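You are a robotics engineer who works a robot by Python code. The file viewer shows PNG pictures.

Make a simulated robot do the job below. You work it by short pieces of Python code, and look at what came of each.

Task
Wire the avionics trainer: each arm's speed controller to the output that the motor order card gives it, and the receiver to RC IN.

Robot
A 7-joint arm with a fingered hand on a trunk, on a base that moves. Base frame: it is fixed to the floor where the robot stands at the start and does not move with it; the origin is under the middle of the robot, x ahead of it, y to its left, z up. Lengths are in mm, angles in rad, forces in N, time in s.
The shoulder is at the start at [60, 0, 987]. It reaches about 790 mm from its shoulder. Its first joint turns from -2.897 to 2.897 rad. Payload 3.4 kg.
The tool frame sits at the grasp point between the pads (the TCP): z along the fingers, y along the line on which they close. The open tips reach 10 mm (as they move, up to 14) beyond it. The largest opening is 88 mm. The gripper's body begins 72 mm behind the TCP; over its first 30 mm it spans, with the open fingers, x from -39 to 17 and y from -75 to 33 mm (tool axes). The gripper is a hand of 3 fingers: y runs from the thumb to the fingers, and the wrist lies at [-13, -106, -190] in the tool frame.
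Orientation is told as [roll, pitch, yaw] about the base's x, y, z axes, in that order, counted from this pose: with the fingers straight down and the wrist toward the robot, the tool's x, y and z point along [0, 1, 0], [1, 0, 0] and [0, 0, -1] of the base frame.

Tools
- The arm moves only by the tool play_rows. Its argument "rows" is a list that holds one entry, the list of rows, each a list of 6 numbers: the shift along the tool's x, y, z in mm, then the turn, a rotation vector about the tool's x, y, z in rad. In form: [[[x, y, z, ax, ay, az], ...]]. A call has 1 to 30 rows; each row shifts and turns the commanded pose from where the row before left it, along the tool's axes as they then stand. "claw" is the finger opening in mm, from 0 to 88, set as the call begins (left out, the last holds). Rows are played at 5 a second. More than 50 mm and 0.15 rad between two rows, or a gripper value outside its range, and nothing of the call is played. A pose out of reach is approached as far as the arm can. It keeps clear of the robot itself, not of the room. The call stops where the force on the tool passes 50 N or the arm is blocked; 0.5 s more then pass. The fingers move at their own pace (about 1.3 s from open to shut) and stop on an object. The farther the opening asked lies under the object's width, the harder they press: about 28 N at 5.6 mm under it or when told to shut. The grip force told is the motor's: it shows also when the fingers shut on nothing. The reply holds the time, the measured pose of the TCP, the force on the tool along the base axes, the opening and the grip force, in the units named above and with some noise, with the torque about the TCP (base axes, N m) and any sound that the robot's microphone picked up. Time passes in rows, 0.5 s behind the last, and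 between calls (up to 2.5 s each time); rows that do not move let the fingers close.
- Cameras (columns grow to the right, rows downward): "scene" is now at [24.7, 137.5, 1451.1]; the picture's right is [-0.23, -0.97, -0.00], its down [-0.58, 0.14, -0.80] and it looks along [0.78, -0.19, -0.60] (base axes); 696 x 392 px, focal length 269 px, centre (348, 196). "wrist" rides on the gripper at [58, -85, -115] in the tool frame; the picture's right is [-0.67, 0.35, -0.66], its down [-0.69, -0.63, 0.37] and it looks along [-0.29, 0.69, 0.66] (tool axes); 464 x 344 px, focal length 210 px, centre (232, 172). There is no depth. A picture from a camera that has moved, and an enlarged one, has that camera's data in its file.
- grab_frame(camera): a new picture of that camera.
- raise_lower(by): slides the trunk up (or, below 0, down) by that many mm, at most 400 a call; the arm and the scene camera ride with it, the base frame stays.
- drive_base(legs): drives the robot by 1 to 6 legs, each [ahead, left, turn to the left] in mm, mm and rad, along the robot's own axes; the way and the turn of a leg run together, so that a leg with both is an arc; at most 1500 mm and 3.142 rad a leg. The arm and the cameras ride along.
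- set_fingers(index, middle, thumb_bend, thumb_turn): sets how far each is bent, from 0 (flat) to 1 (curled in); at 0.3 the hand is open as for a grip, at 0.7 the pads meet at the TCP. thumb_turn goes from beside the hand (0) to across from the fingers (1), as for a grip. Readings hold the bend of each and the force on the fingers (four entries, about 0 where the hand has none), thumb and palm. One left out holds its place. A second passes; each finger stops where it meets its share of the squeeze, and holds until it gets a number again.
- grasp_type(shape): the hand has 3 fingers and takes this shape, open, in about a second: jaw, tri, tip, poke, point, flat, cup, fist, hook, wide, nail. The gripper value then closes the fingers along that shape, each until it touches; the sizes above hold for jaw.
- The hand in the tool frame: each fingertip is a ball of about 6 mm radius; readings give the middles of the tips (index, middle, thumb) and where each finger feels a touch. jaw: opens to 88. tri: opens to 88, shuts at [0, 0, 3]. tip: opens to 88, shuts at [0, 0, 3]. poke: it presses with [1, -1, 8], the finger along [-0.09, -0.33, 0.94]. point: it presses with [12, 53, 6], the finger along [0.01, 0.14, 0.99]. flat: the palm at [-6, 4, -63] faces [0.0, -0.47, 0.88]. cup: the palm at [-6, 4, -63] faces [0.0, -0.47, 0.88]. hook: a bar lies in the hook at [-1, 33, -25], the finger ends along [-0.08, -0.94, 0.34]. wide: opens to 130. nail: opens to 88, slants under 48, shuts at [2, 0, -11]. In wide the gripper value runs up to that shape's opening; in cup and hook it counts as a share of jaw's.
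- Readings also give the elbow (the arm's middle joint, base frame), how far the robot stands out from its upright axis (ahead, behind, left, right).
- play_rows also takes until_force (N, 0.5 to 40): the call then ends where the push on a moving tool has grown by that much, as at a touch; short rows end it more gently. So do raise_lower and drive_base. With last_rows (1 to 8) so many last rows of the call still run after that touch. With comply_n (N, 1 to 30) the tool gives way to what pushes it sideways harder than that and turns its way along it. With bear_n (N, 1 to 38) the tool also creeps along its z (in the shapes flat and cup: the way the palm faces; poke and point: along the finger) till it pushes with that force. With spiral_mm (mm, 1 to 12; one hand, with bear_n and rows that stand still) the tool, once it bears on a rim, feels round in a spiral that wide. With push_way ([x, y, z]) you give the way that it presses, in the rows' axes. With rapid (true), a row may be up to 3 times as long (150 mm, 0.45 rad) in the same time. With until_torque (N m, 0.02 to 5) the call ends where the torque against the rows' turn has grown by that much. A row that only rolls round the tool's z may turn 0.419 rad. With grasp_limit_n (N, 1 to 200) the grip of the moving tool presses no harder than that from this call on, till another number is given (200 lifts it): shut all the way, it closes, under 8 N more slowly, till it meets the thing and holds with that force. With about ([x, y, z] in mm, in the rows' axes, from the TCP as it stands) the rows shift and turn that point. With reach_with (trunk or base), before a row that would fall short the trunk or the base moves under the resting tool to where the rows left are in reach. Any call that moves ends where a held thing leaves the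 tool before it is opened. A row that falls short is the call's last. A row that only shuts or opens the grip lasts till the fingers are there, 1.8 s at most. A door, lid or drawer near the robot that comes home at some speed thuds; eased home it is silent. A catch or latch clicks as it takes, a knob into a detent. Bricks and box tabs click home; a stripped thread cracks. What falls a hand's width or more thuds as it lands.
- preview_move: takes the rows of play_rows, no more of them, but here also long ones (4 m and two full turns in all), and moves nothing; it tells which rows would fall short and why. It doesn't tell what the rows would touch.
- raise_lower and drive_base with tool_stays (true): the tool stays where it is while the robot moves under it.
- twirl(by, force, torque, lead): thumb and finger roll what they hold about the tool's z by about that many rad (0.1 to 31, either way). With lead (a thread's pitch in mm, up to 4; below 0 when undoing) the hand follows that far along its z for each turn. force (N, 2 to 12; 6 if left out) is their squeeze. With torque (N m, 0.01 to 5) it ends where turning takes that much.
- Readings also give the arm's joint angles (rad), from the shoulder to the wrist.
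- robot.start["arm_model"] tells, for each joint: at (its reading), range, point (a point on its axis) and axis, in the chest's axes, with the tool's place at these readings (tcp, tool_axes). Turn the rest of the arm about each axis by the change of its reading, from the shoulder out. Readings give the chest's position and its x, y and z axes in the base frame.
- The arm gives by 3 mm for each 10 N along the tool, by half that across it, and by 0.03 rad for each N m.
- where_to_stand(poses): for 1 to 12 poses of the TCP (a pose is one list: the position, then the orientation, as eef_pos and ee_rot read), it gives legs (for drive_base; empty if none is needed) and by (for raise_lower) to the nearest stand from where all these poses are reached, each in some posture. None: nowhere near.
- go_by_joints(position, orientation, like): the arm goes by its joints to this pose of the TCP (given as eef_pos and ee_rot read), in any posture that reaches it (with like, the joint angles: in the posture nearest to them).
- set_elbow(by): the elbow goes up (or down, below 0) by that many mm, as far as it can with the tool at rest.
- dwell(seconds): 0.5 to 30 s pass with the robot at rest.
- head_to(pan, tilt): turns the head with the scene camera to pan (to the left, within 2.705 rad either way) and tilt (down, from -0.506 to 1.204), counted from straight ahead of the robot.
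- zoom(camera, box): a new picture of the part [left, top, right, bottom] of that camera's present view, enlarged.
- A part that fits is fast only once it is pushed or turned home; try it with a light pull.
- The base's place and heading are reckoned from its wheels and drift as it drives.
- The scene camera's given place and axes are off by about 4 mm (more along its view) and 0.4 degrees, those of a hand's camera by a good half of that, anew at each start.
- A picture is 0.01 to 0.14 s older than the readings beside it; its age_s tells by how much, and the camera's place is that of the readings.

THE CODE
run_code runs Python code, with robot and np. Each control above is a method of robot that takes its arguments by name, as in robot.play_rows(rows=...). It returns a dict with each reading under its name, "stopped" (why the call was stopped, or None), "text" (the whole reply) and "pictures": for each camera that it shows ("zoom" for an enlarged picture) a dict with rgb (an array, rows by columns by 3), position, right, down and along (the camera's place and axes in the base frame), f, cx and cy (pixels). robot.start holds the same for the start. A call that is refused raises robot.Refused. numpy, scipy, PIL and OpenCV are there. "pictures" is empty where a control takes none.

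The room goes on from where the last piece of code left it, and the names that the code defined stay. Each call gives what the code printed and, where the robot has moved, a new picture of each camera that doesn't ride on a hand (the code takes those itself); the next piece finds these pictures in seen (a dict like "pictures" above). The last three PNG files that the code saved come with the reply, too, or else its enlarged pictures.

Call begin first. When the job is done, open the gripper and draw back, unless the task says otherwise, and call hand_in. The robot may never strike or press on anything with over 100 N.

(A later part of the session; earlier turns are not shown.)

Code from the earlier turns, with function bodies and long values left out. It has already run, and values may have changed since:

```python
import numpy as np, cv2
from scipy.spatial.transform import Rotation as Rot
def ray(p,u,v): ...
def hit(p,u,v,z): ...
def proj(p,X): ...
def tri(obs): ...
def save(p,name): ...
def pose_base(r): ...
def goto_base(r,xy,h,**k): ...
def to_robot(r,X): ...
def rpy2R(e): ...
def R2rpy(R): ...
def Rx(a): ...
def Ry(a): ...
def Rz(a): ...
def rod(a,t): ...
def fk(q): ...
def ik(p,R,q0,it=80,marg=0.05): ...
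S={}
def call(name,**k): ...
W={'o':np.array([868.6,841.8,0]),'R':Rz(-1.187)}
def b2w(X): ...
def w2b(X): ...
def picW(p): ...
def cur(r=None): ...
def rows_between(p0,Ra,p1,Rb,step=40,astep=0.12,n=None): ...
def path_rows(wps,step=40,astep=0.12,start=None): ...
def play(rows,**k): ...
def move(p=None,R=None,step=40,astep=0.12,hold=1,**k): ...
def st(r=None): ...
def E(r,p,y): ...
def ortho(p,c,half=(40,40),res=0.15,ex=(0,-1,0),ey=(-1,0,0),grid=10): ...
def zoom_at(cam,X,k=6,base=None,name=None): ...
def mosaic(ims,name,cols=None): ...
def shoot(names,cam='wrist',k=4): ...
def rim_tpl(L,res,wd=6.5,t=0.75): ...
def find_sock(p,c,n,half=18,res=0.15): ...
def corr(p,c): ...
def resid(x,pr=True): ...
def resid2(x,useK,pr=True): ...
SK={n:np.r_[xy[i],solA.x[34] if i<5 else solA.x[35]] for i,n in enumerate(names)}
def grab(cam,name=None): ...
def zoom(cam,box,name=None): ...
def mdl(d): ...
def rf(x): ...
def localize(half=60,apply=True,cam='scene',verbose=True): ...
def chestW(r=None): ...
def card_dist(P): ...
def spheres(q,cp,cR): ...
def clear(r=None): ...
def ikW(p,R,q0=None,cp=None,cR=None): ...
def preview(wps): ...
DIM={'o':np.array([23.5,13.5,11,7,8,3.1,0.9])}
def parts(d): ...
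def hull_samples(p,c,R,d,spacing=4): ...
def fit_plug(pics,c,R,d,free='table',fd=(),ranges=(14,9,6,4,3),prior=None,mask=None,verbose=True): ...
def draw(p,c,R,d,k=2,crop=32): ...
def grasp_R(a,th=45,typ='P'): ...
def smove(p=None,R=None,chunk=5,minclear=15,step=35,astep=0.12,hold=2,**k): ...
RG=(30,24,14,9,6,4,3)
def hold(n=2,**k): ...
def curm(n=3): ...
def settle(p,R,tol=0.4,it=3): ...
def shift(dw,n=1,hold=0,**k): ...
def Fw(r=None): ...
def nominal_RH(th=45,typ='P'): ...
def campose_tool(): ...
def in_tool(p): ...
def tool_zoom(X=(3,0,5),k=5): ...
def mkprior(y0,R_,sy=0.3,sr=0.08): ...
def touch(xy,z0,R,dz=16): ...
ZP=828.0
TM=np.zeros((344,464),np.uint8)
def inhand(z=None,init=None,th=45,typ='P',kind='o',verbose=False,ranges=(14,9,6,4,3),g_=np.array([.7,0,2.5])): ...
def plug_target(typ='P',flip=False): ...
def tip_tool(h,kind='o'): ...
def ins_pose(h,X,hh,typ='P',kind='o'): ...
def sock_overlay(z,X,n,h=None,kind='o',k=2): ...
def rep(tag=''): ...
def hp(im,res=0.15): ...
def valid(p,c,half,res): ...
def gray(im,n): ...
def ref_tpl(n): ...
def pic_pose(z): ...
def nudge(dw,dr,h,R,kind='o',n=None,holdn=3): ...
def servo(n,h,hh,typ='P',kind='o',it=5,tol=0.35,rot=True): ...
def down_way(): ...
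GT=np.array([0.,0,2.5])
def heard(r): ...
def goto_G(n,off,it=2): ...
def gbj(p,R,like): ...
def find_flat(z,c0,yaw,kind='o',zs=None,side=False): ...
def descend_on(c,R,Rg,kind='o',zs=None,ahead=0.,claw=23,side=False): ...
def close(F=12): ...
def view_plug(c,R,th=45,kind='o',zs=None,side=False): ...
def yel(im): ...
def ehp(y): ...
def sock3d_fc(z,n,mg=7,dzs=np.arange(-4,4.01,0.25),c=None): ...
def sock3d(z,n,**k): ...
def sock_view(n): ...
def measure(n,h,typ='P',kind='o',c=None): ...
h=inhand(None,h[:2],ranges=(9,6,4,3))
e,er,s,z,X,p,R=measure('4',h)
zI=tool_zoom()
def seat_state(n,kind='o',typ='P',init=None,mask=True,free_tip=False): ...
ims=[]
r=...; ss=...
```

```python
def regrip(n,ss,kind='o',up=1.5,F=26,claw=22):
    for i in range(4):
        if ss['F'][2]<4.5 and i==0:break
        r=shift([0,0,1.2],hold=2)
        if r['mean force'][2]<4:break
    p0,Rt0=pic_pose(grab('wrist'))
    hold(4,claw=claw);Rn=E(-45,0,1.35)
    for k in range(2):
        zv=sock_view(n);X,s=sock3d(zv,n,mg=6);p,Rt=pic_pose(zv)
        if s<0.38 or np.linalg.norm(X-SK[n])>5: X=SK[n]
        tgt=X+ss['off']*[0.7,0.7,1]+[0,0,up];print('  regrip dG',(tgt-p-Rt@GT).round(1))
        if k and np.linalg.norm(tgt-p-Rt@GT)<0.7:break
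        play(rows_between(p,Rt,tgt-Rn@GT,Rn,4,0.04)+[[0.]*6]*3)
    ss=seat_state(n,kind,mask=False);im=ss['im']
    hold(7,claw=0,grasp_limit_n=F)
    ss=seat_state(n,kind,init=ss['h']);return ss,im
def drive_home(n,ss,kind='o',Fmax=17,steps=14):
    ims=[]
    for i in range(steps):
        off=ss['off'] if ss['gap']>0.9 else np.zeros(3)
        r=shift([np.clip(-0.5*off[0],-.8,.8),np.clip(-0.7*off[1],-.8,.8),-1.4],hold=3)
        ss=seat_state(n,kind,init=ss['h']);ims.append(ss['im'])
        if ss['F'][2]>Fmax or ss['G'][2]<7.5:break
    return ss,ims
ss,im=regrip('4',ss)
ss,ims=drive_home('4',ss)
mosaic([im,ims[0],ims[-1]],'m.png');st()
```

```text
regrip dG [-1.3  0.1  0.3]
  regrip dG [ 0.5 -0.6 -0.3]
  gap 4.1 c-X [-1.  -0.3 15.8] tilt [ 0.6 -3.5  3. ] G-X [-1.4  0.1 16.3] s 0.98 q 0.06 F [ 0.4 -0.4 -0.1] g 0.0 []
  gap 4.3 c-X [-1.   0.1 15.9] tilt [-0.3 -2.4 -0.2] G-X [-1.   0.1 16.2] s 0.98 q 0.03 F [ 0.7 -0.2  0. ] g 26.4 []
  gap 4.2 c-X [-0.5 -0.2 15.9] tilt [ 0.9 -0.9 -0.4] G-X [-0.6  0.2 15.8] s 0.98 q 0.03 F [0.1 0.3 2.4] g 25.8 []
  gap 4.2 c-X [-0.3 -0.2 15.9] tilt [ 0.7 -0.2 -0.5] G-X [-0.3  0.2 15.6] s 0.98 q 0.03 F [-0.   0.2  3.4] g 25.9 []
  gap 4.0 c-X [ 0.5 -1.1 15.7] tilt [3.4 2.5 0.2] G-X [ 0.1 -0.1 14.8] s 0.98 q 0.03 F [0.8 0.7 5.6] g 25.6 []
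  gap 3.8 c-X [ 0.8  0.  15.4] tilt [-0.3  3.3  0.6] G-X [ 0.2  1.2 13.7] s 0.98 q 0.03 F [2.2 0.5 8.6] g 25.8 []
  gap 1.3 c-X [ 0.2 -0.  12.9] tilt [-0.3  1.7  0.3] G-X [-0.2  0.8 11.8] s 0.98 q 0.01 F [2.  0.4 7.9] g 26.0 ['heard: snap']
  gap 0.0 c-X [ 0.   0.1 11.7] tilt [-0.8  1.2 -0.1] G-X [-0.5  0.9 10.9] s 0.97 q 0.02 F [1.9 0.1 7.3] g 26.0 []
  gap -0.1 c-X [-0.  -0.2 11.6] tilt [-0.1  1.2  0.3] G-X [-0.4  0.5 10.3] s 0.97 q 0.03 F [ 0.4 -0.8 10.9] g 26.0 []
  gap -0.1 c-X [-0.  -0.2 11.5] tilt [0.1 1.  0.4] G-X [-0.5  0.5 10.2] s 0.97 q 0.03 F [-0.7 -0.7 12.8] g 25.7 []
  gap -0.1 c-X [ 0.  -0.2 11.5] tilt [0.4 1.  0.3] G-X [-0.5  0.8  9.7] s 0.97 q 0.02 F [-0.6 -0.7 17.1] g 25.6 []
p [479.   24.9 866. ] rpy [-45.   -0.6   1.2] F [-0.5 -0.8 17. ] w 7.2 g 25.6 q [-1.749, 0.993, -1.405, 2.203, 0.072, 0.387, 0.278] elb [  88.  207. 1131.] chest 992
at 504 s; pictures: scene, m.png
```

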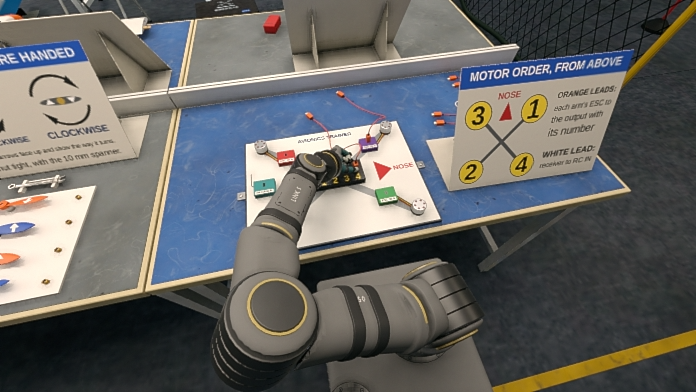

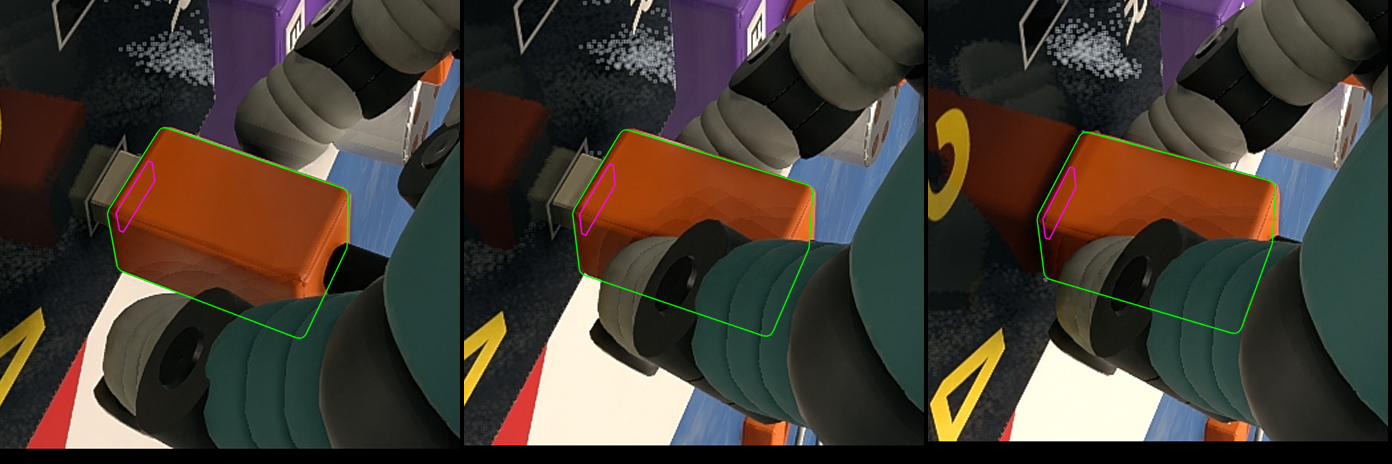

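```python
def pull_test(n,ss,kind='o'):
    for i in range(16):
        Fz=S['r'].get('mean force',S['r']['force'])[2]
        r=shift([0,0,2.0 if Fz>7 else 0.8],hold=3)
        if r['mean force'][2]<2:
            ss=seat_state(n,kind,init=ss['h'])
            if ss['F'][2]<-2.5 or ss['gap']>1.2:break
    return ss
def repress_release(n,ss,kind='o',Fp=13):
    for i in range(10):
        r=shift([0,0,-1.6],hold=2)
        if r['mean force'][2]>Fp:break
    ss=seat_state(n,kind,init=ss['h'])
    for i in range(6):
        r=shift([0,0,1.5],hold=2)
        if r['mean force'][2]<7:break
    hold(4,claw=24);shift([0,0,4],hold=2)
    ss=seat_state(n,kind,init=None,mask=False) if False else ss
    p,Rt=cur();shift(-Rt[:,2]*16+[0,0,2],n=3,hold=3)
    zv=sock_view(n);X,s=sock3d(zv,n,mg=6);z=zoom_at('wrist',SK[n]+[0,0,12],5);d=DIM[kind].copy();d[3]=.5;Rp=plug_target()
    c,R,d,q=fit_plug([z],X+[0,0,d[0]/2],Rp,d,'free',ranges=RG[1:],verbose=False,prior=lambda c,R:np.r_[((c+R[:,0]*(c-X)[2])-X)[:2]/0.3,Rot.from_matrix(R@Rp.T).as_rotvec()/[.05,.04,.02]])
    print('released gap',round((c-X)[2]-d[0]/2,1),round(s,2))
    return z,draw(z,c,R,d)
ss=pull_test('4',ss);im0=ss['im']
if ss['gap']<1.0:
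    z,im=repress_release('4',ss);mosaic([im0,im,z['rgb']],'m.png')
```

```text
few edges
  gap 31.9 c-X [-0.4 -1.5 43.5] tilt [ 1.9 -0.4  0. ] G-X [-0.9  0.1 12.4] s 0.98 q 9 F [-0.  -1.8  1.9] g 26.2 []
at 509 s; pictures: scene, 947_zoom.png, 948_zoom.png
```

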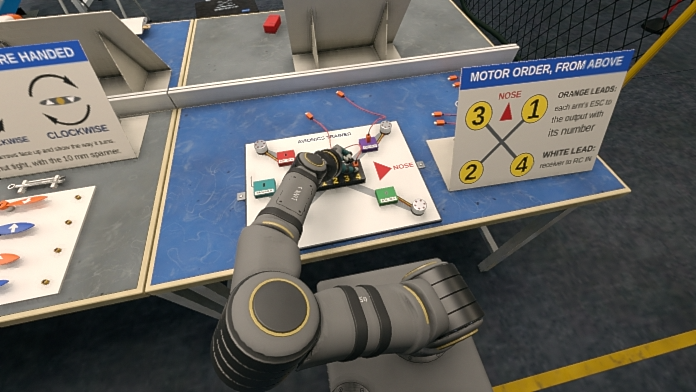

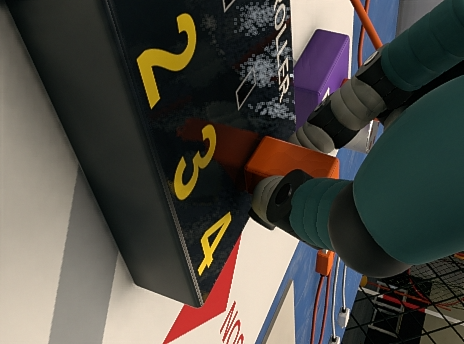

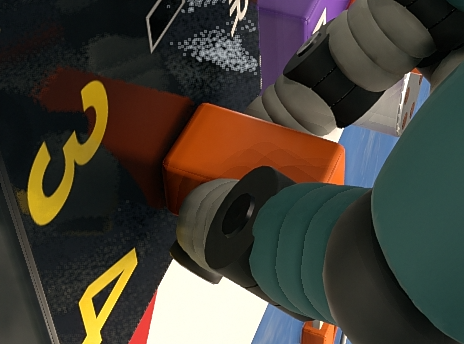

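```python
LAST={}
def seat_state(n,kind='o',typ='P',init=None,mask=True):
    zv=sock_view(n);X,s=sock3d(zv,n,mg=6);z=tool_zoom();Rp=plug_target(typ);p,Rt=pic_pose(z);d=DIM[kind].copy();d[3]=0.5
    X=X+(z['position']-zv['position']);best=None;inits=[]
    if init is not None and np.linalg.norm(init[0])<12: inits.append((p+Rt@init[0],Rt@init[1]))
    inits.append((X+LAST[n][0],LAST[n][1]) if n in LAST else (X+[0,0,d[0]/2+3.8],Rp))
    for c0,R_ in inits:
        c,R,_,q=fit_plug([z],c0,R_,d,'free',ranges=(18,12,8,5,3),mask=[TM] if mask else None,verbose=False,prior=lambda c,R:np.r_[((c+R[:,0]*(c-X)[2])-X)[:2]/0.3,Rot.from_matrix(R@Rp.T).as_rotvec()/[.1,.04,.02],(c[2]-c0[2])/2])
        if best is None or q<best[2]:best=(c,R,q)
        if q<0.035:break
    c,R,q=best
    r=S['r'];F=W['R'].T@np.array(r.get('mean force',r['force']));gap=(c-X)[2]-d[0]/2
    if q<0.2: LAST[n]=(c-X,R)
    print('  gap',round(gap,1),'c-X',(c-X).round(1),'tilt',np.degrees(Rot.from_matrix(R@Rp.T).as_rotvec()).round(1),'G-X',(p+Rt@GT-X).round(1),'s',round(s,2),'q',round(q,2),'F',F.round(1),'g',r['grasp_force'],heard(r))
    return dict(h=(Rt.T@(c-p),Rt.T@R),off=c-X,gap=gap,F=F,im=draw(z,c,R,d),G=p+Rt@GT-X,s=s,z=z,X=X)
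LAST['4']=(np.array([0,0,11.7]),plug_target())
ss=seat_state('4')
ss=pull_test('4',ss);im0=ss['im']
if ss['gap']<1.0:
    z,im=repress_release('4',ss);mosaic([im0,im,z['rgb']],'m.png')
```

```text
gap 0.1 c-X [-0.5 -0.1 11.7] tilt [ 0.1 -1.4 -1. ] G-X [-0.9  0.1 12.4] s 0.98 q 0.04 F [-0.  -1.8  1.9] g 26.2 []
  gap 0.1 c-X [-0.5 -0.1 11.7] tilt [ 0.3 -1.7 -0.8] G-X [-0.8 -0.1 12.7] s 0.97 q 0.04 F [-1.  -0.2 -0.5] g 25.5 []
  gap 0.1 c-X [-0.5 -0.2 11.7] tilt [ 0.3 -1.5 -1. ] G-X [-0.9  0.  12.8] s 0.97 q 0.04 F [ 0.7 -1.2 -0.4] g 25.9 []
  gap 0.2 c-X [-0.6  0.1 11.9] tilt [-0.8 -1.6 -1.3] G-X [-0.6 -0.  13.2] s 0.97 q 0.05 F [-0.7 -1.   0. ] g 25.5 []
  gap 0.6 c-X [-0.7  0.2 12.3] tilt [-1.8 -2.4 -1.3] G-X [-0.4  0.  13.9] s 0.97 q 0.03 F [-0.9 -1.1 -0.3] g 25.8 []
  gap 2.1 c-X [-0.6  0.3 13.7] tilt [-0.8 -1.6 -0.6] G-X [-0.5  0.3 15.2] s 0.98 q 0.04 F [ 0.2 -1.3 -1.2] g 25.6 []
at 514 s; pictures: scene, 968_zoom.png, 971_zoom.png, 972_zoom.png
```

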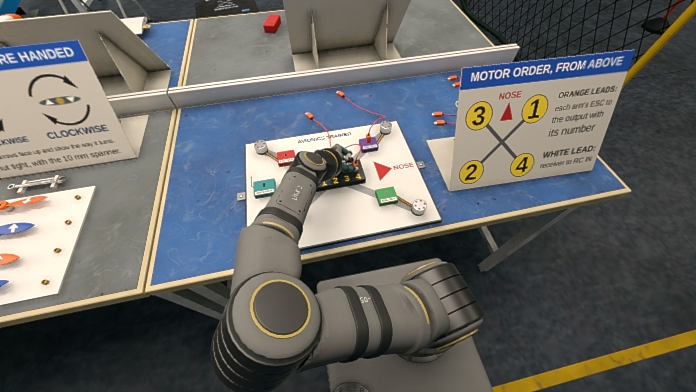

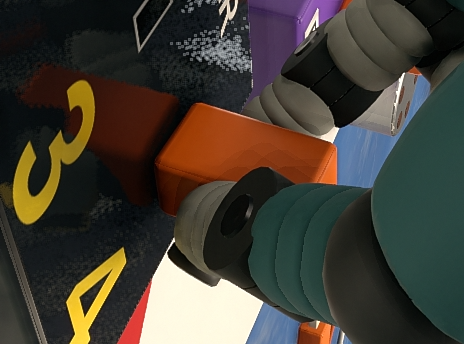

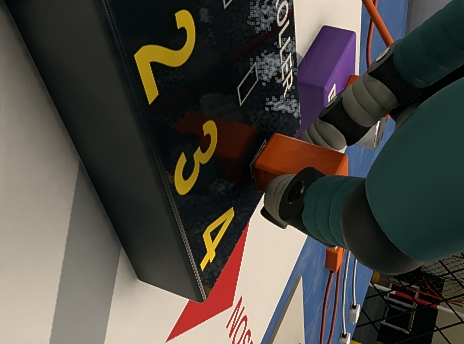

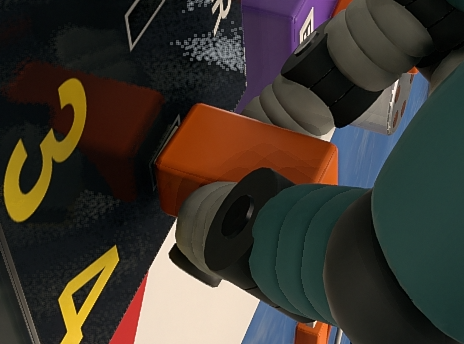

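```python
def call(name,**k):
    r=getattr(robot,name)(**k)
    if 'eef_pos' in r: S['r']=r
    if r.get('stopped'): print('STOPPED',name,r['stopped'][:70])
    hd=[l for l in r['text'].split('\n') if 'heard' in l]
    if hd: print('   >>',hd,'t',r.get('clock'))
    return r
ss,ims=drive_home('4',ss,Fmax=17)
for i in range(6):
    r=shift([0,0,1.5],hold=2)
    if r['mean force'][2]<7:break
hold(4,claw=22);shift([0,0,3],hold=3)
ss=seat_state('4',mask=False);im1=ss['im']
call('dwell',seconds=3)
ss=seat_state('4',mask=False)
hold(7,claw=0,grasp_limit_n=18)
ss=seat_state('4',init=ss['h'])
ss=pull_test('4',ss);mosaic([ims[-1],im1,ss['im']],'m.png')
```

```text
gap 2.3 c-X [-0.5  0.1 13.9] tilt [-0.4 -1.  -0.2] G-X [-0.5  0.4 15.2] s 0.98 q 0.03 F [ 0.7 -1.2 -0.8] g 26.1 []
  gap 2.5 c-X [-0.1 -0.  14.2] tilt [0.1 0.8 0.4] G-X [-0.1  0.4 14.6] s 0.98 q 0.03 F [ 0.7 -0.4  0.2] g 25.6 []
  gap 2.6 c-X [ 0.   0.3 14.3] tilt [-0.9  1.   0.6] G-X [-0.   1.  13.9] s 0.98 q 0.04 F [ 1.9 -0.1 -0. ] g 26.3 []
  gap 2.5 c-X [ 0.1  0.1 14.1] tilt [-0.3  1.5  0.8] G-X [-0.1  1.1 13.5] s 0.98 q 0.03 F [2.6 0.2 2.9] g 26.1 []
  gap 2.0 c-X [ 0.2  0.3 13.6] tilt [-1.5  2.   0.9] G-X [ 0.1  1.1 12.3] s 0.97 q 0.03 F [ 2.9 -0.2  7. ] g 25.9 []
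  gap 0.9 c-X [-0.1 -0.  12.6] tilt [-0.6  0.9  0.4] G-X [-0.2  0.7 11.6] s 0.97 q 0.02 F [2.9 0.3 7.7] g 26.0 []
  gap 0.0 c-X [-0.1  0.2 11.7] tilt [-0.6  0.2  0.2] G-X [-0.5  1.2 11. ] s 0.97 q 0.03 F [ 2.8 -0.   7.5] g 26.6 []
  gap -0.1 c-X [-0.2 -0.2 11.5] tilt [0.1 0.5 0.3] G-X [-0.4  0.7 10.2] s 0.97 q 0.02 F [ 1.8 -1.  11.8] g 25.7 []
  gap -0.1 c-X [-0.2 -0.2 11.5] tilt [-0.2  0.6  0.2] G-X [-0.4  0.8  9.8] s 0.97 q 0.03 F [ 2.3 -1.4 14.7] g 26.0 []
  gap -0.2 c-X [ 0.1 -0.3 11.5] tilt [1.  1.2 0.1] G-X [-0.5  1.1  9.4] s 0.97 q 0.03 F [ 3.1 -1.9 17.7] g 26.2 []
  gap 0.3 c-X [-0.6  0.5 11.9] tilt [-1.5 -1.6  1.8] G-X [-0.4  0.1  9.4] s 0.96 q 0.07 F [-0.2  0.1 -0.1] g 0.1 []
  gap 0.3 c-X [-0.6  0.5 12. ] tilt [-1.3 -1.7  1.3] G-X [-0.4  0.2  9.4] s 0.96 q 0.07 F [ 0.1 -0.  -0.1] g 0.0 []
  gap -0.2 c-X [-0.  -0.2 11.5] tilt [0.3 0.8 0.1] G-X [ 0.2 -0.1  9.2] s 0.97 q 0.02 F [ 1.2 -0.2  0.2] g 17.8 []
  gap -0.1 c-X [-0.1 -0.3 11.5] tilt [0.3 0.8 0.1] G-X [ 0.1 -0.2  9.6] s 0.97 q 0.02 F [ 2.2 -0.3  0.5] g 17.8 []
  gap -0.0 c-X [-0.2 -0.2 11.6] tilt [-0.1  0.2  0.1] G-X [ 0.1 -0.4 10.2] s 0.97 q 0.02 F [ 2.1 -0.4 -2.6] g 17.7 []
at 537 s; pictures: scene, m.png
```

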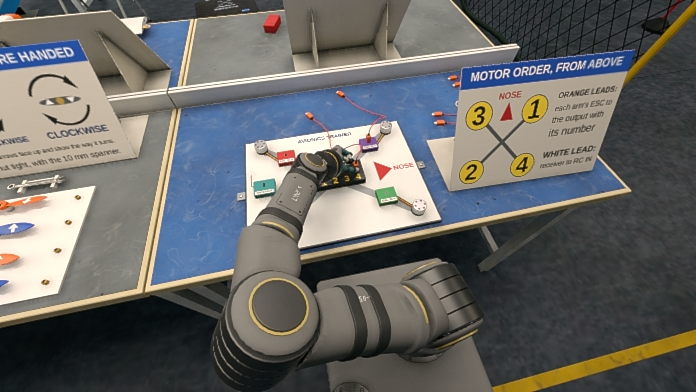

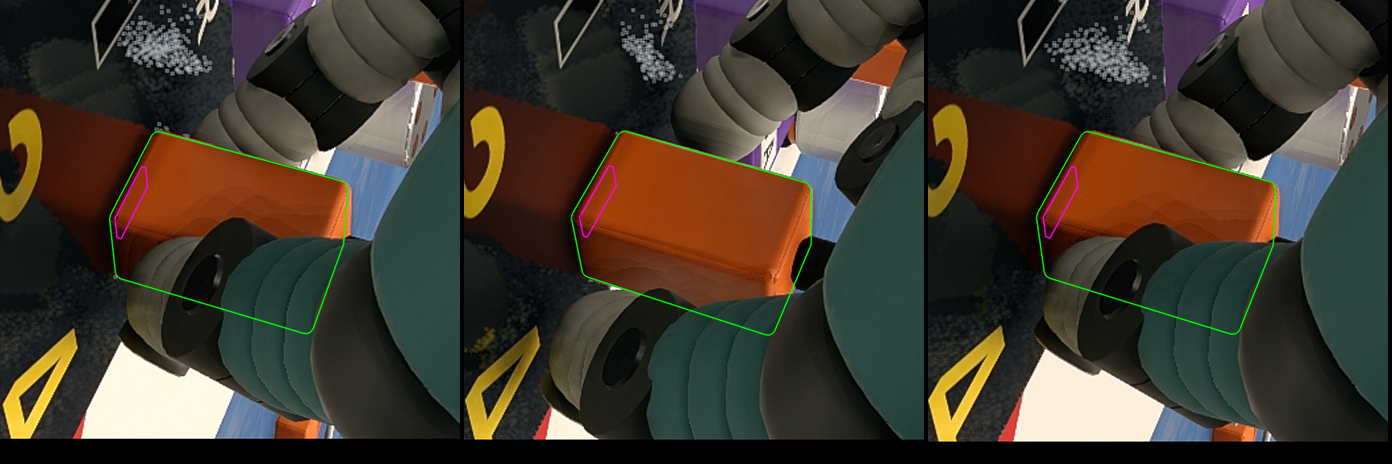

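```python
for i in range(4):
    r=shift([0,0,0.7],hold=4);ss=seat_state('4',init=ss['h'])
    if ss['F'][2]<-4.2 or ss['gap']>0.8:break
mosaic([ss['im']],'m.png')
```

```text
gap 0.0 c-X [-0.3 -0.  11.7] tilt [-0.6 -0.1 -0.4] G-X [ 0.2 -0.2 10.5] s 0.97 q 0.02 F [ 1.4 -1.  -4.2] g 17.8 []
  gap 0.1 c-X [-0.5 -0.1 11.7] tilt [-0.3 -0.9 -0.4] G-X [ 0.1 -0.6 10.8] s 0.97 q 0.03 F [ 1.1  0.2 -4.1] g 18.3 []
  gap 1.1 c-X [-0.4 -0.  12.7] tilt [-0.9 -0.5 -0.3] G-X [ 0.2 -0.5 11.8] s 0.97 q 0.02 F [ 1.   0.  -7.4] g 17.4 []
at 541 s; pictures: scene, m.png
```

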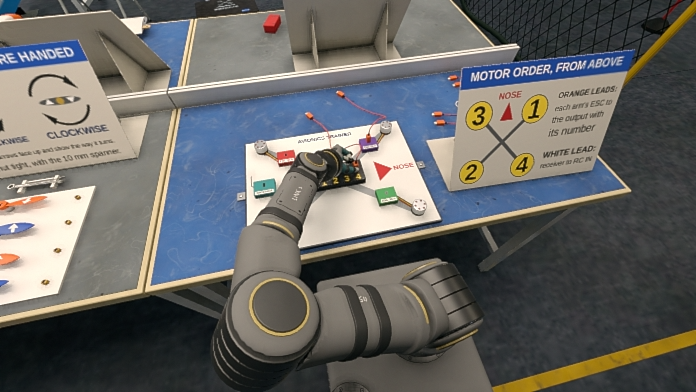

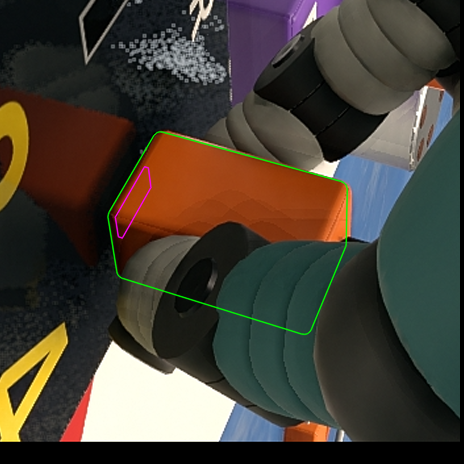

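```python
def release(n,kind='o'):
    for i in range(6):
        r=shift([0,0,1.5],hold=2)
        if r['mean force'][2]<8:break
    hold(4,claw=24);shift([0,0,5],hold=2)
    p,Rt=cur();shift(-Rt[:,2]*16+[0,0,2],n=3,hold=3)
    return check_gap(n,kind)
def check_gap(n,kind='o'):
    zv=sock_view(n);X,s=sock3d(zv,n,mg=6);z=zoom_at('wrist',SK[n]+[0,0,12],5);d=DIM[kind].copy();d[3]=.5;Rp=plug_target()
    c0=X+[0,0,d[0]/2]
    c,R,d,q=fit_plug([z],c0,Rp,d,'free',ranges=RG[1:],verbose=False,prior=lambda c,R:np.r_[((c+R[:,0]*(c-X)[2])-X)[:2]/0.3,Rot.from_matrix(R@Rp.T).as_rotvec()/[.03,.03,.02],(c[2]-c0[2])/3])
    print('released gap',round((c-X)[2]-d[0]/2,1),round(s,2),round(q,2))
    return z,draw(z,c,R,d)
hold(2,claw=0,grasp_limit_n=26)
ss,ims=drive_home('4',ss,Fmax=16,steps=18)
z,im=release('4')
p,Rt=cur();shift(-Rt[:,2]*35+[0,0,40],n=4,hold=2)
wH=grab('wrist')
mosaic([im,z['rgb'],wH['rgb']],'m.png');st()
```

```text
gap 1.2 c-X [-0.2 -0.2 12.9] tilt [ 0.   0.  -0.4] G-X [ 0.2 -0.5 11.6] s 0.97 q 0.03 F [ 1.8  0.4 -4.6] g 26.4 []
  gap 1.3 c-X [-0.1  0.  12.9] tilt [-0.7  0.3 -0.2] G-X [ 0.1  0.1 11. ] s 0.98 q 0.02 F [ 1.8 -0.8 -1.5] g 26.0 []
  gap 1.4 c-X [-0.1  0.3 13. ] tilt [-2.1  0.3 -0. ] G-X [ 0.3  0.2 10.3] s 0.97 q 0.03 F [ 2.2 -0.1  2.8] g 25.9 []
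  gap 1.4 c-X [-0.1  0.2 13. ] tilt [-1.3  0.4  0. ] G-X [ 0.2  0.  10.2] s 0.97 q 0.03 F [2.4 0.9 3.6] g 25.9 []
  gap 1.0 c-X [ 0.8 -0.4 12.6] tilt [1.  4.4 0.4] G-X [ 0.6 -0.1  9.1] s 0.97 q 0.03 F [3.  1.1 6.2] g 26.0 []
  gap 0.6 c-X [ 1.1  0.3 12.3] tilt [-1.5  4.9  0.4] G-X [0.3 0.7 8.5] s 0.97 q 0.03 F [4.4 0.6 8.3] g 25.9 []
  gap 0.5 c-X [ 0.9  0.4 12.2] tilt [-1.9  4.2  0.3] G-X [0.5 0.5 7.9] s 0.97 q 0.03 F [ 2.9  0.5 11.3] g 25.5 []
  gap 0.4 c-X [ 0.8  0.3 12.1] tilt [-1.2  3.8  0.3] G-X [0.3 0.6 7.6] s 0.97 q 0.03 F [ 2.1  0.1 14.6] g 26.1 []
  gap 0.3 c-X [ 0.6  0.2 12. ] tilt [-1.2  2.8  0.2] G-X [0.2 0.7 7.3] s 0.97 q 0.02 F [ 2.4 -1.7 18.8] g 25.9 []
released gap 0.4 0.99 0.06
p [477.2  59.2 946.3] rpy [-44.9  -0.4   1.5] F [-0.4  0.2  0.4] w 25.3 g 0.1 q [-1.895, 0.885, -1.604, 2.072, -0.007, 0.642, 0.201] elb [  59.  182. 1157.] chest 991
at 558 s; pictures: scene, m.png
```

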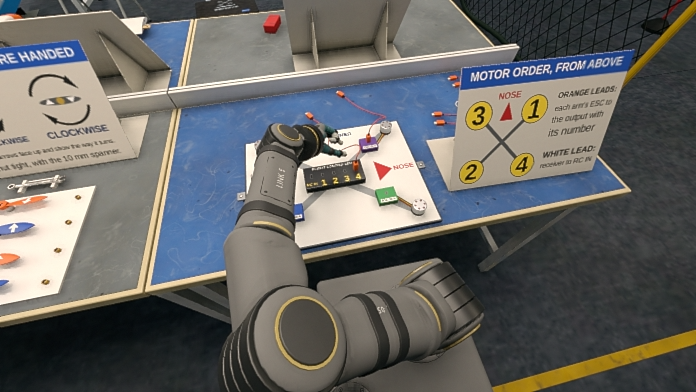

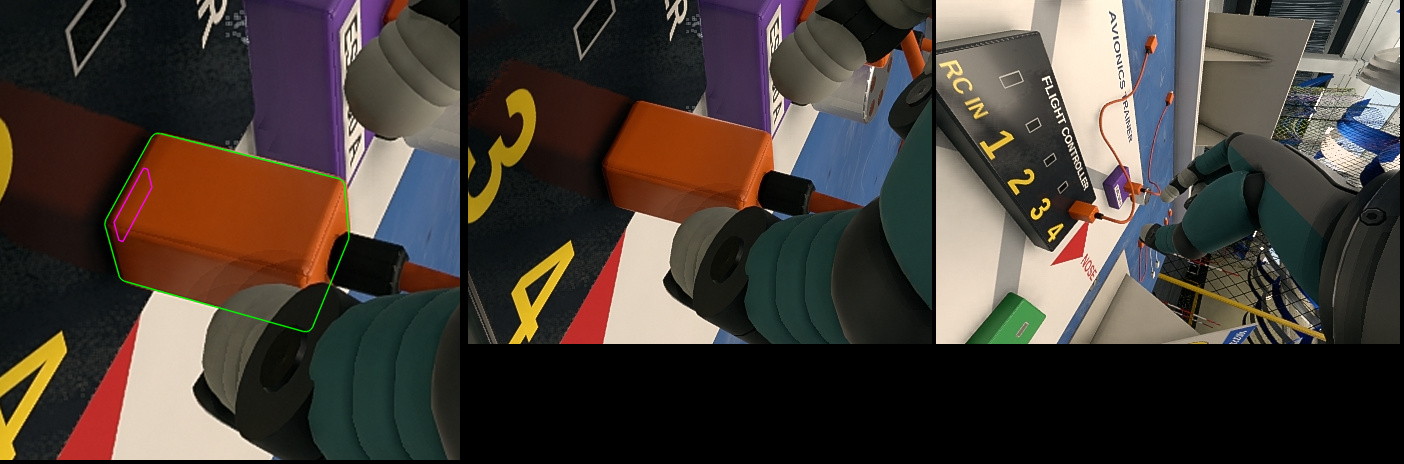

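```python
def approach_seated(n,kind='o',up=1.5):
    Rn=E(-45,0,1.35);d=DIM[kind];tgt=SK[n]+[0,0,d[0]/2+up]
    smove(tgt-Rn@GT-Rn[:,2]*22,Rn,step=10,astep=0.06,hold=3)
    zv=sock_view(n);X,s=sock3d(zv,n,mg=6);p,Rt=pic_pose(zv)
    if s<0.38 or np.linalg.norm(X-SK[n])>5: X=SK[n]
    play(rows_between(p,Rt,X+[0,0,d[0]/2+up]-Rn@GT,Rn,5,0.04)+[[0.]*6]*3)
    LAST[n]=(np.array([0,0,d[0]/2]),plug_target());ss=seat_state(n,kind,mask=False)
    e=np.array([0,0,d[0]/2+up])-ss['G']
    if np.linalg.norm(e)>0.7 and np.linalg.norm(e)<5: shift(e,hold=3);ss=seat_state(n,kind,mask=False)
    return ss
ss=approach_seated('4')
hold(7,claw=0,grasp_limit_n=26);ss=seat_state('4',init=ss['h'])
ss,ims=drive_home('4',ss,Fmax=15)
z,im=release('4')
p,Rt=cur();shift(-Rt[:,2]*35+[0,0,50],n=4,hold=2)
smove([540,120,1030],E(0,0,0));st()
zS=zoom('scene',[240,70,460,240])
mosaic([im,ims[-1]],'m.png');save(zS,'z.png')
```

```text
gap 0.6 c-X [ 0.2  0.6 12.2] tilt [-1.1  1.4  1.8] G-X [ 0.4  1.2 13.5] s 0.98 q 0.08 F [ 0.2 -0.1 -0.1] g 0.1 []
  gap 0.6 c-X [ 0.2  0.6 12.3] tilt [-1.2  1.3  2.7] G-X [-0.  -0.1 13.1] s 0.97 q 0.08 F [-0.2 -0.   0. ] g 0.2 []
  gap 0.6 c-X [ 0.2  0.6 12.2] tilt [-1.9  2.1  0.3] G-X [-0.  -0.2 12.7] s 0.97 q 0.04 F [-0.2 -0.1  0.4] g 26.1 []
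  gap 0.6 c-X [ 0.2  0.6 12.2] tilt [-1.6  1.7  0.4] G-X [-0.5 -0.1 12.2] s 0.97 q 0.05 F [1.1 0.3 2. ] g 26.3 []
  gap 0.5 c-X [ 0.3  0.5 12.2] tilt [-1.4  2.6  0.1] G-X [-0.5  0.2 11.9] s 0.97 q 0.03 F [ 0.2 -0.2  5.9] g 26.0 []
  gap 0.4 c-X [ 0.4  0.4 12.1] tilt [-1.2  2.5  0.4] G-X [-0.5  0.2 11.5] s 0.98 q 0.03 F [-0.8 -0.7  9.3] g 26.0 []
  gap 0.2 c-X [ 0.4  0.2 11.9] tilt [-0.7  2.2  0.2] G-X [-0.5  0.3 11. ] s 0.98 q 0.03 F [-0.6 -0.3 12.3] g 25.8 []
  gap 0.1 c-X [ 0.4  0.1 11.8] tilt [-0.3  1.9 -0.2] G-X [-0.6  0.4 10.5] s 0.97 q 0.01 F [-0.9 -0.8 14.9] g 26.2 []
  gap 0.0 c-X [ 0.1  0.1 11.7] tilt [-0.6  0.9  0.2] G-X [-0.9  0.6  9.8] s 0.97 q 0.02 F [-1.  -1.2 17.4] g 26.3 []
released gap -0.0 0.98 0.05
p [ 542.2  119.6 1029.5] rpy [0.1 0.1 0.3] F [ 0.5  0.2 -0.5] w 25.0 g 0.1 q [-1.593, 0.325, -1.459, 1.709, 0.267, 0.763, 0.108] elb [ 127.   67. 1238.] chest 992
at 582 s; pictures: scene, m.png, z.png
```

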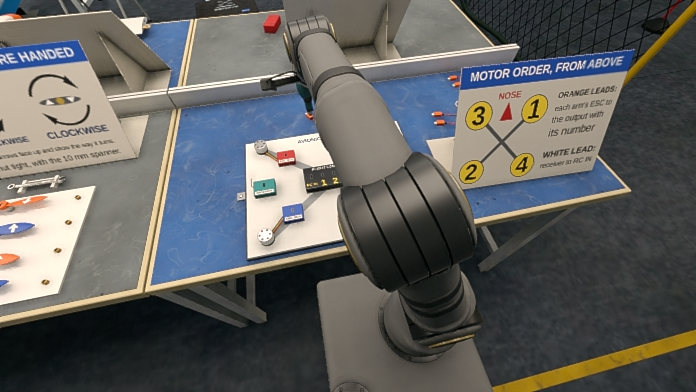

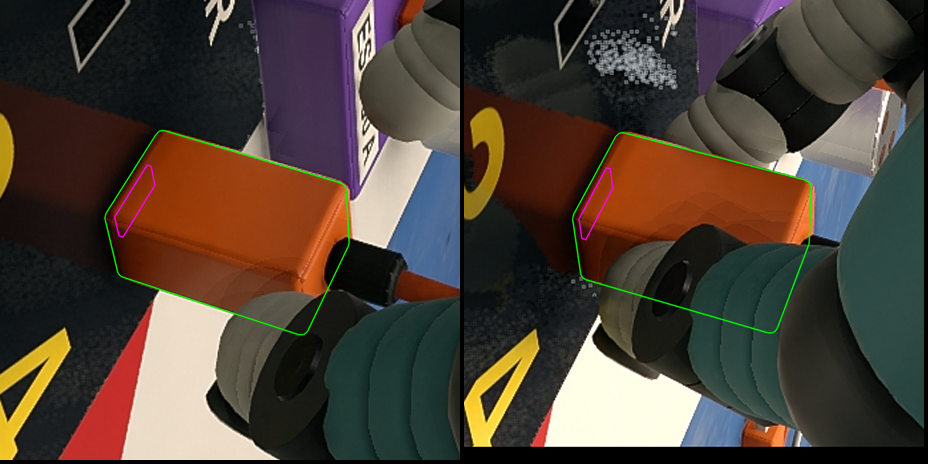

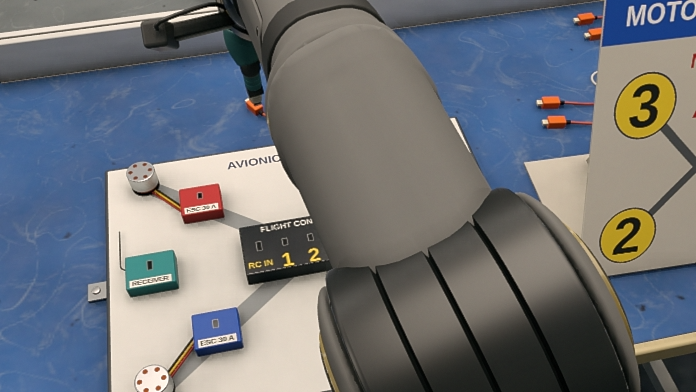

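```python
def reset_posture(p=None,R=None,like=(0,0.1,0,2,0,0.5,0)):
    p0,R0_=cur();p=p0 if p is None else p;R=R0_ if R is None else R
    q,ok=ikW(p,R,like);r=gbj(p,R,q);st()
def base_to(x,y,h=0.,**k):
    cp,cR=chestW();d=cR.T@np.array([x-cp[0],y-cp[1],0]);hh=np.arctan2(cR[1,0],cR[0,0]);legs=[[float(d[0]),float(d[1]),0.]]
    dh=(h-hh+np.pi)%(2*np.pi)-np.pi
    if abs(dh)>0.02: legs.append([0.,0.,float(dh)])
    r=call('drive_base',legs=legs,**k);print('base',chestW()[0].round(),round(np.arctan2(chestW()[1][1,0],chestW()[1][0,0]),3));return r
reset_posture([560,60,1040],E(0,0,0))
base_to(76,-10);localize()
smove([720,30,960],E(0,-10,0),hold=3);st()
wH=grab('wrist','w.png')
mosaic([ortho(wH,[770,40,ZP],(150,110),0.4,grid=20)],'o.png')
```

```text
p [ 559.6   59.5 1040.7] rpy [ 0.1 -0.1 -0. ] F [-0.  -0.9  0. ] w 25.0 g 0.0 q [-0.22, 0.075, -0.035, 1.667, -0.155, 0.766, 0.26] elb [ 147.  -10. 1248.] chest 992
base [ 74. -11. 992.] -0.002
loc n 16 / 17 rot 0.0006 shift at FC [-0.2  0. ] rms 0.19
p [719.3  30.7 959. ] rpy [ 0.  -9.9  0.1] F [-0.8 -0.  -1.3] w 25.0 g 0.0 q [-0.094, 0.469, -0.038, 1.475, -0.079, 0.382, 0.126] elb [ 282.    1. 1208.] chest 992
at 587 s; pictures: scene, w.png, o.png
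```

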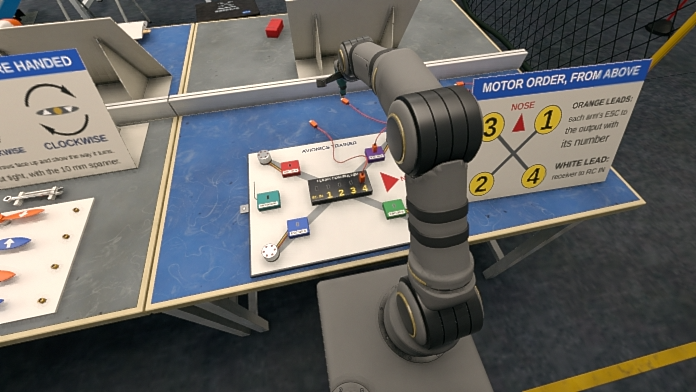

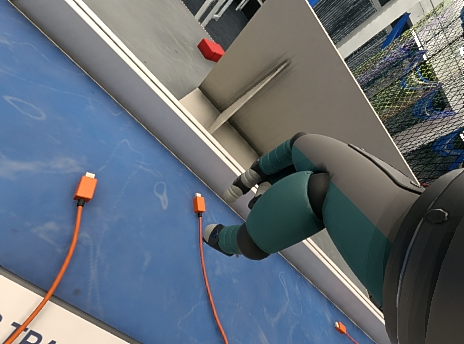

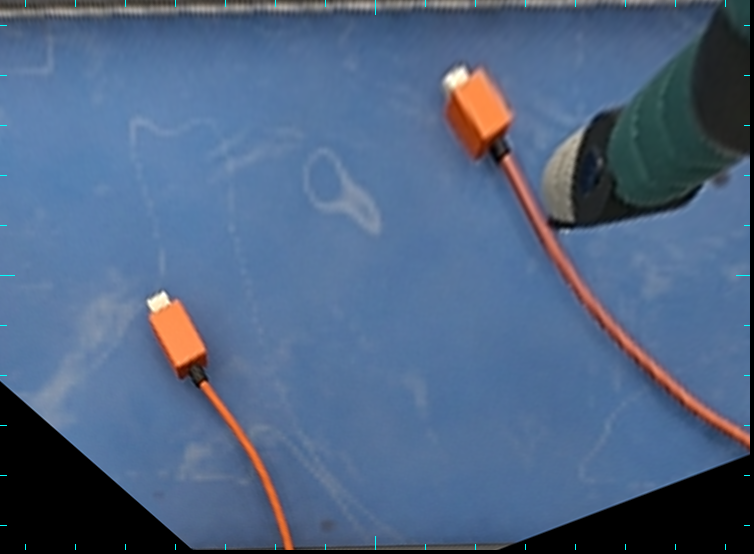

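```python
c,R=find_flat(zoom_at('wrist',[834,-1,ZP],5,wH),[834,-1],np.radians(32))
cBp,RBp=find_flat(zoom_at('wrist',[745,119,ZP],4,wH),[745,119],np.radians(27))
hold(2,claw=23)
Rg=grasp_R(R[:,0]);smove(c-Rg[:,2]*70+[0,0,40],Rg);st()
c,R,Rg,im0=view_plug(c,R);st();print(clear())
c2,R2,g_,im=descend_on(c,R,Rg,claw=21)
mosaic([im0,im],'m.png')
```

```text
fit n 115 med 0.08 inl 0.97
plug [833.4  -1.  828. ] yaw 33.7
fit n 120 med 0.11 inl 0.89
plug [743.8 118.4 828. ] yaw 28.8
p [792.5 -29.3 918.3] rpy [ 45.   -0.2 -56.4] F [ 0.2 -0.8 -0.7] w 24.1 g 0.1 q [-0.307, 0.75, -0.476, 1.4, 0.368, 0.105, 1.019] elb [ 331.   34. 1165.] chest 992
fit n 122 med 0.05 inl 1.0
plug [832.3   0.6 828. ] yaw 33.4
p [807.1 -20.3 858.2] rpy [ 45.1  -0.2 -56.3] F [-0.6  0.  -0.6] w 24.1 g 0.1 q [-0.279, 0.913, -0.431, 1.323, 0.4, 0.019, 1.038] elb [ 355.   36. 1124.] chest 992
(161, 14)
STOPPED play_rows stopped in row 19: the force on the tool changed by as much as was ask
down F [1.1 0.5 2. ] [0.0, 0.0, 0.0, 0.0, 1.5, 0.1] z 829.9 aim 830.4
grasp in plug [0.7 1.7 0.3] plug [832.3  -0.1 828.8] q 0.05 yaw err -0.7
at 602 s; pictures: scene, m.png
```

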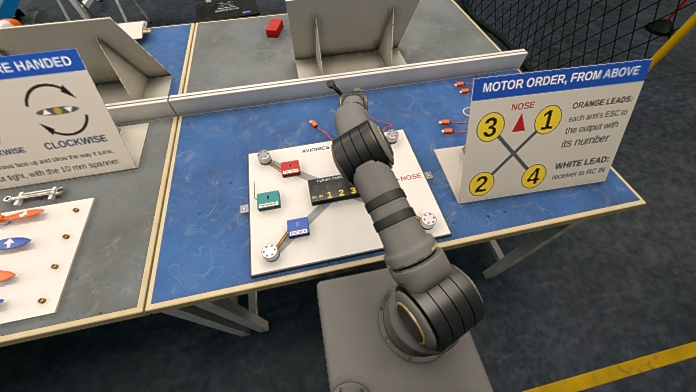

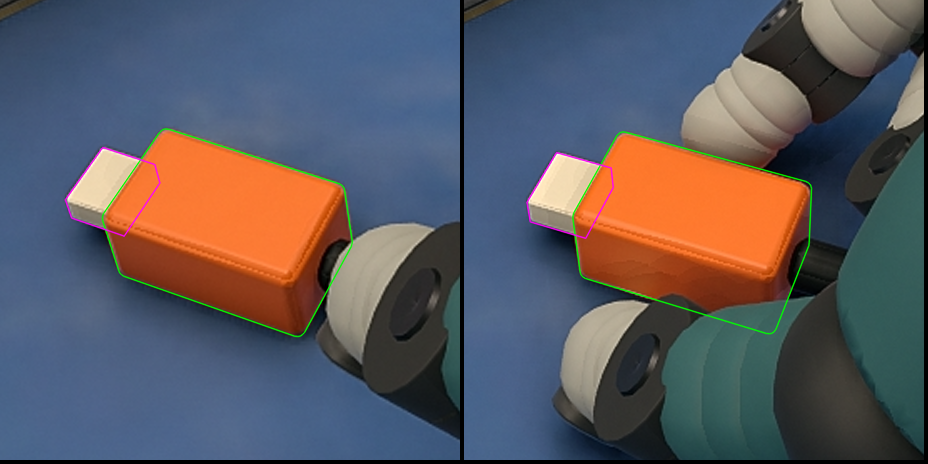

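```python
close(12);shift([-6,0,25],n=3,hold=2);st()
h=inhand(init=(np.array([-.5,0,2.]),nominal_RH()));ims=[draw(in_tool(h[2]),h[0],h[1],DIM['o'])]
smove([760,-10,960],E(30,0,-40),step=20,astep=0.08)
smove([650,-40,1030],E(0,0,-10),step=20,astep=0.08);h=inhand(None,h[:2]);st();print(clear())
smove([520,-40,1030],E(-20,0,0),step=20,astep=0.08)
smove([450,0,990],E(-45,0,1.4),step=20,astep=0.08);h=inhand(None,h[:2]);st();ims.append(draw(in_tool(h[2]),h[0],h[1],DIM['o']))
mosaic(ims+[grab('wrist')['rgb']],'m.png')
```

```text
closed 7.4 [12.4, 0.0, 0.0, 0.0, 12.5, 0.1]
p [825.3  -2.  855.5] rpy [ 44.9   0.1 -56.7] F [ 0.4 -0.2 -0.8] w 7.4 g 11.8 q [-0.361, 1.021, -0.553, 1.182, 0.454, 0.108, 1.115] elb [ 363.   58. 1104.] chest 992
inhand c [-1.1 -0.1  2.5] grasp in plug [ 1.3 -0.1  1.3] rot(plug axes) [ 0.3 -1.   2.1] q 0.03
inhand c [-0.3 -0.1  2.7] grasp in plug [ 0.6 -0.1  0.8] rot(plug axes) [-0.4 -3.6  2.6] q 0.04
p [ 647.8  -41.4 1031.3] rpy [ 0.1  0.1 -9.8] F [-0.6  0.2 -0.3] w 7.3 g 12.3 q [-0.169, 0.248, -0.274, 1.487, 0.016, 0.773, 0.087] elb [ 231.   -5. 1235.] chest 992
(151, 19)
inhand c [-1.7 -0.1  2.4] grasp in plug [ 1.8 -0.3  1.5] rot(plug axes) [-1.2 -2.2  6.6] q 0.06
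p [451.5   1.  988.6] rpy [-44.8  -0.5   1.2] F [ 1.2  0.4 -0.5] w 7.5 g 12.1 q [-0.286, -0.304, 0.255, 2.365, -1.052, 1.023, 0.815] elb [  90.  -17. 1251.] chest 992
at 620 s; pictures: scene, m.png
```

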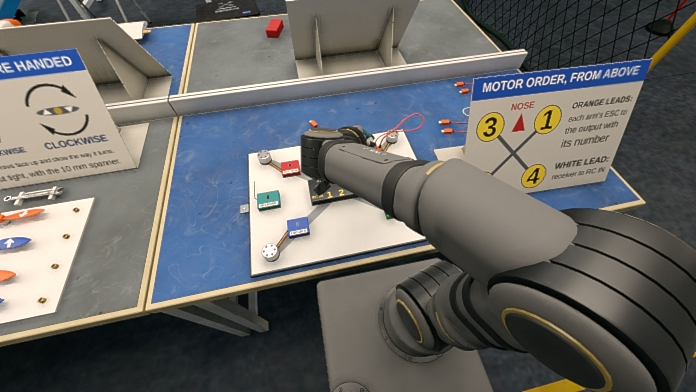

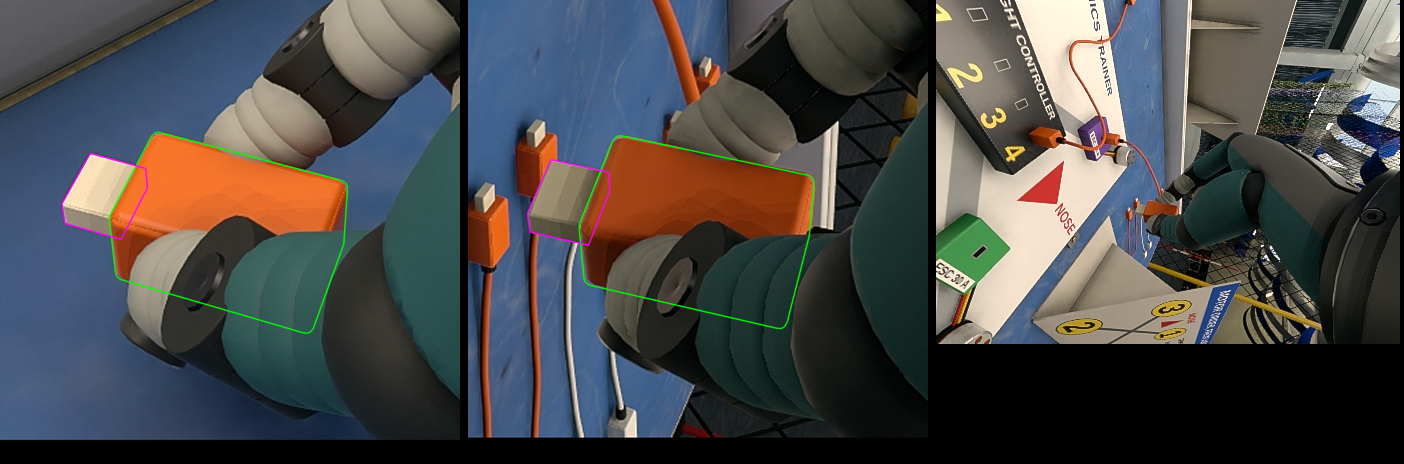

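```python
base_to(35,-20,tool_stays=True);localize()
smove([460,55,950],E(-45,0,1.4),step=15)
h=inhand(None,(np.array([-.3,0,2.7]),nominal_RH()@Ry(-.06)@Rz(.04)))
P,R=ins_pose(h,SK['3'],20);smove(P,R,step=12,astep=0.06)
h=inhand(None,h[:2])
e,z,X=servo('3',h,10,it=2)
h=inhand(None,h[:2])
mosaic([sock_overlay(z,X,'3',h,k=1.5),draw(in_tool(h[2]),h[0],h[1],DIM['o'])],'m.png');save(grab('wrist'),'w.png');st()
```

```text
base [ 36. -19. 991.] -0.0
loc n 9 / 11 rot -0.0004 shift at FC [ 0.3 -0.3] rms 0.23
inhand c [-0.4  0.2  3.6] grasp in plug [0.3 0.2 1.5] rot(plug axes) [ 0.2 -9.   0.6] q 0.08
inhand c [-1.   0.2  3.6] grasp in plug [0.6 0.2 2. ] rot(plug axes) [-0.1 -5.8  0.8] q 0.08
  e [ 0.32 -1.4  19.7 ] rot [-3.3  0.7  0.2] s 0.97 sock-map [-0.2 -0.6  0.2]
  e [-1.73 -0.85  9.58] rot [-0.1 -0.   0.3] s 0.96 sock-map [ 0.1 -1.3  0.1]
inhand c [-1.5 -0.1  3. ] grasp in plug [ 1.4 -0.2  1.8] rot(plug axes) [-2.2 -4.3  4.1] q 0.06
p [476.9  54.  884.4] rpy [-50.8  -0.7   1.5] F [ 0.2 -0.2 -0.7] w 7.2 g 11.7 q [-0.372, 0.339, 0.312, 2.117, -1.386, 1.173, 1.258] elb [ 203.   35. 1227.] chest 991
at 629 s; pictures: scene, m.png, w.png
```

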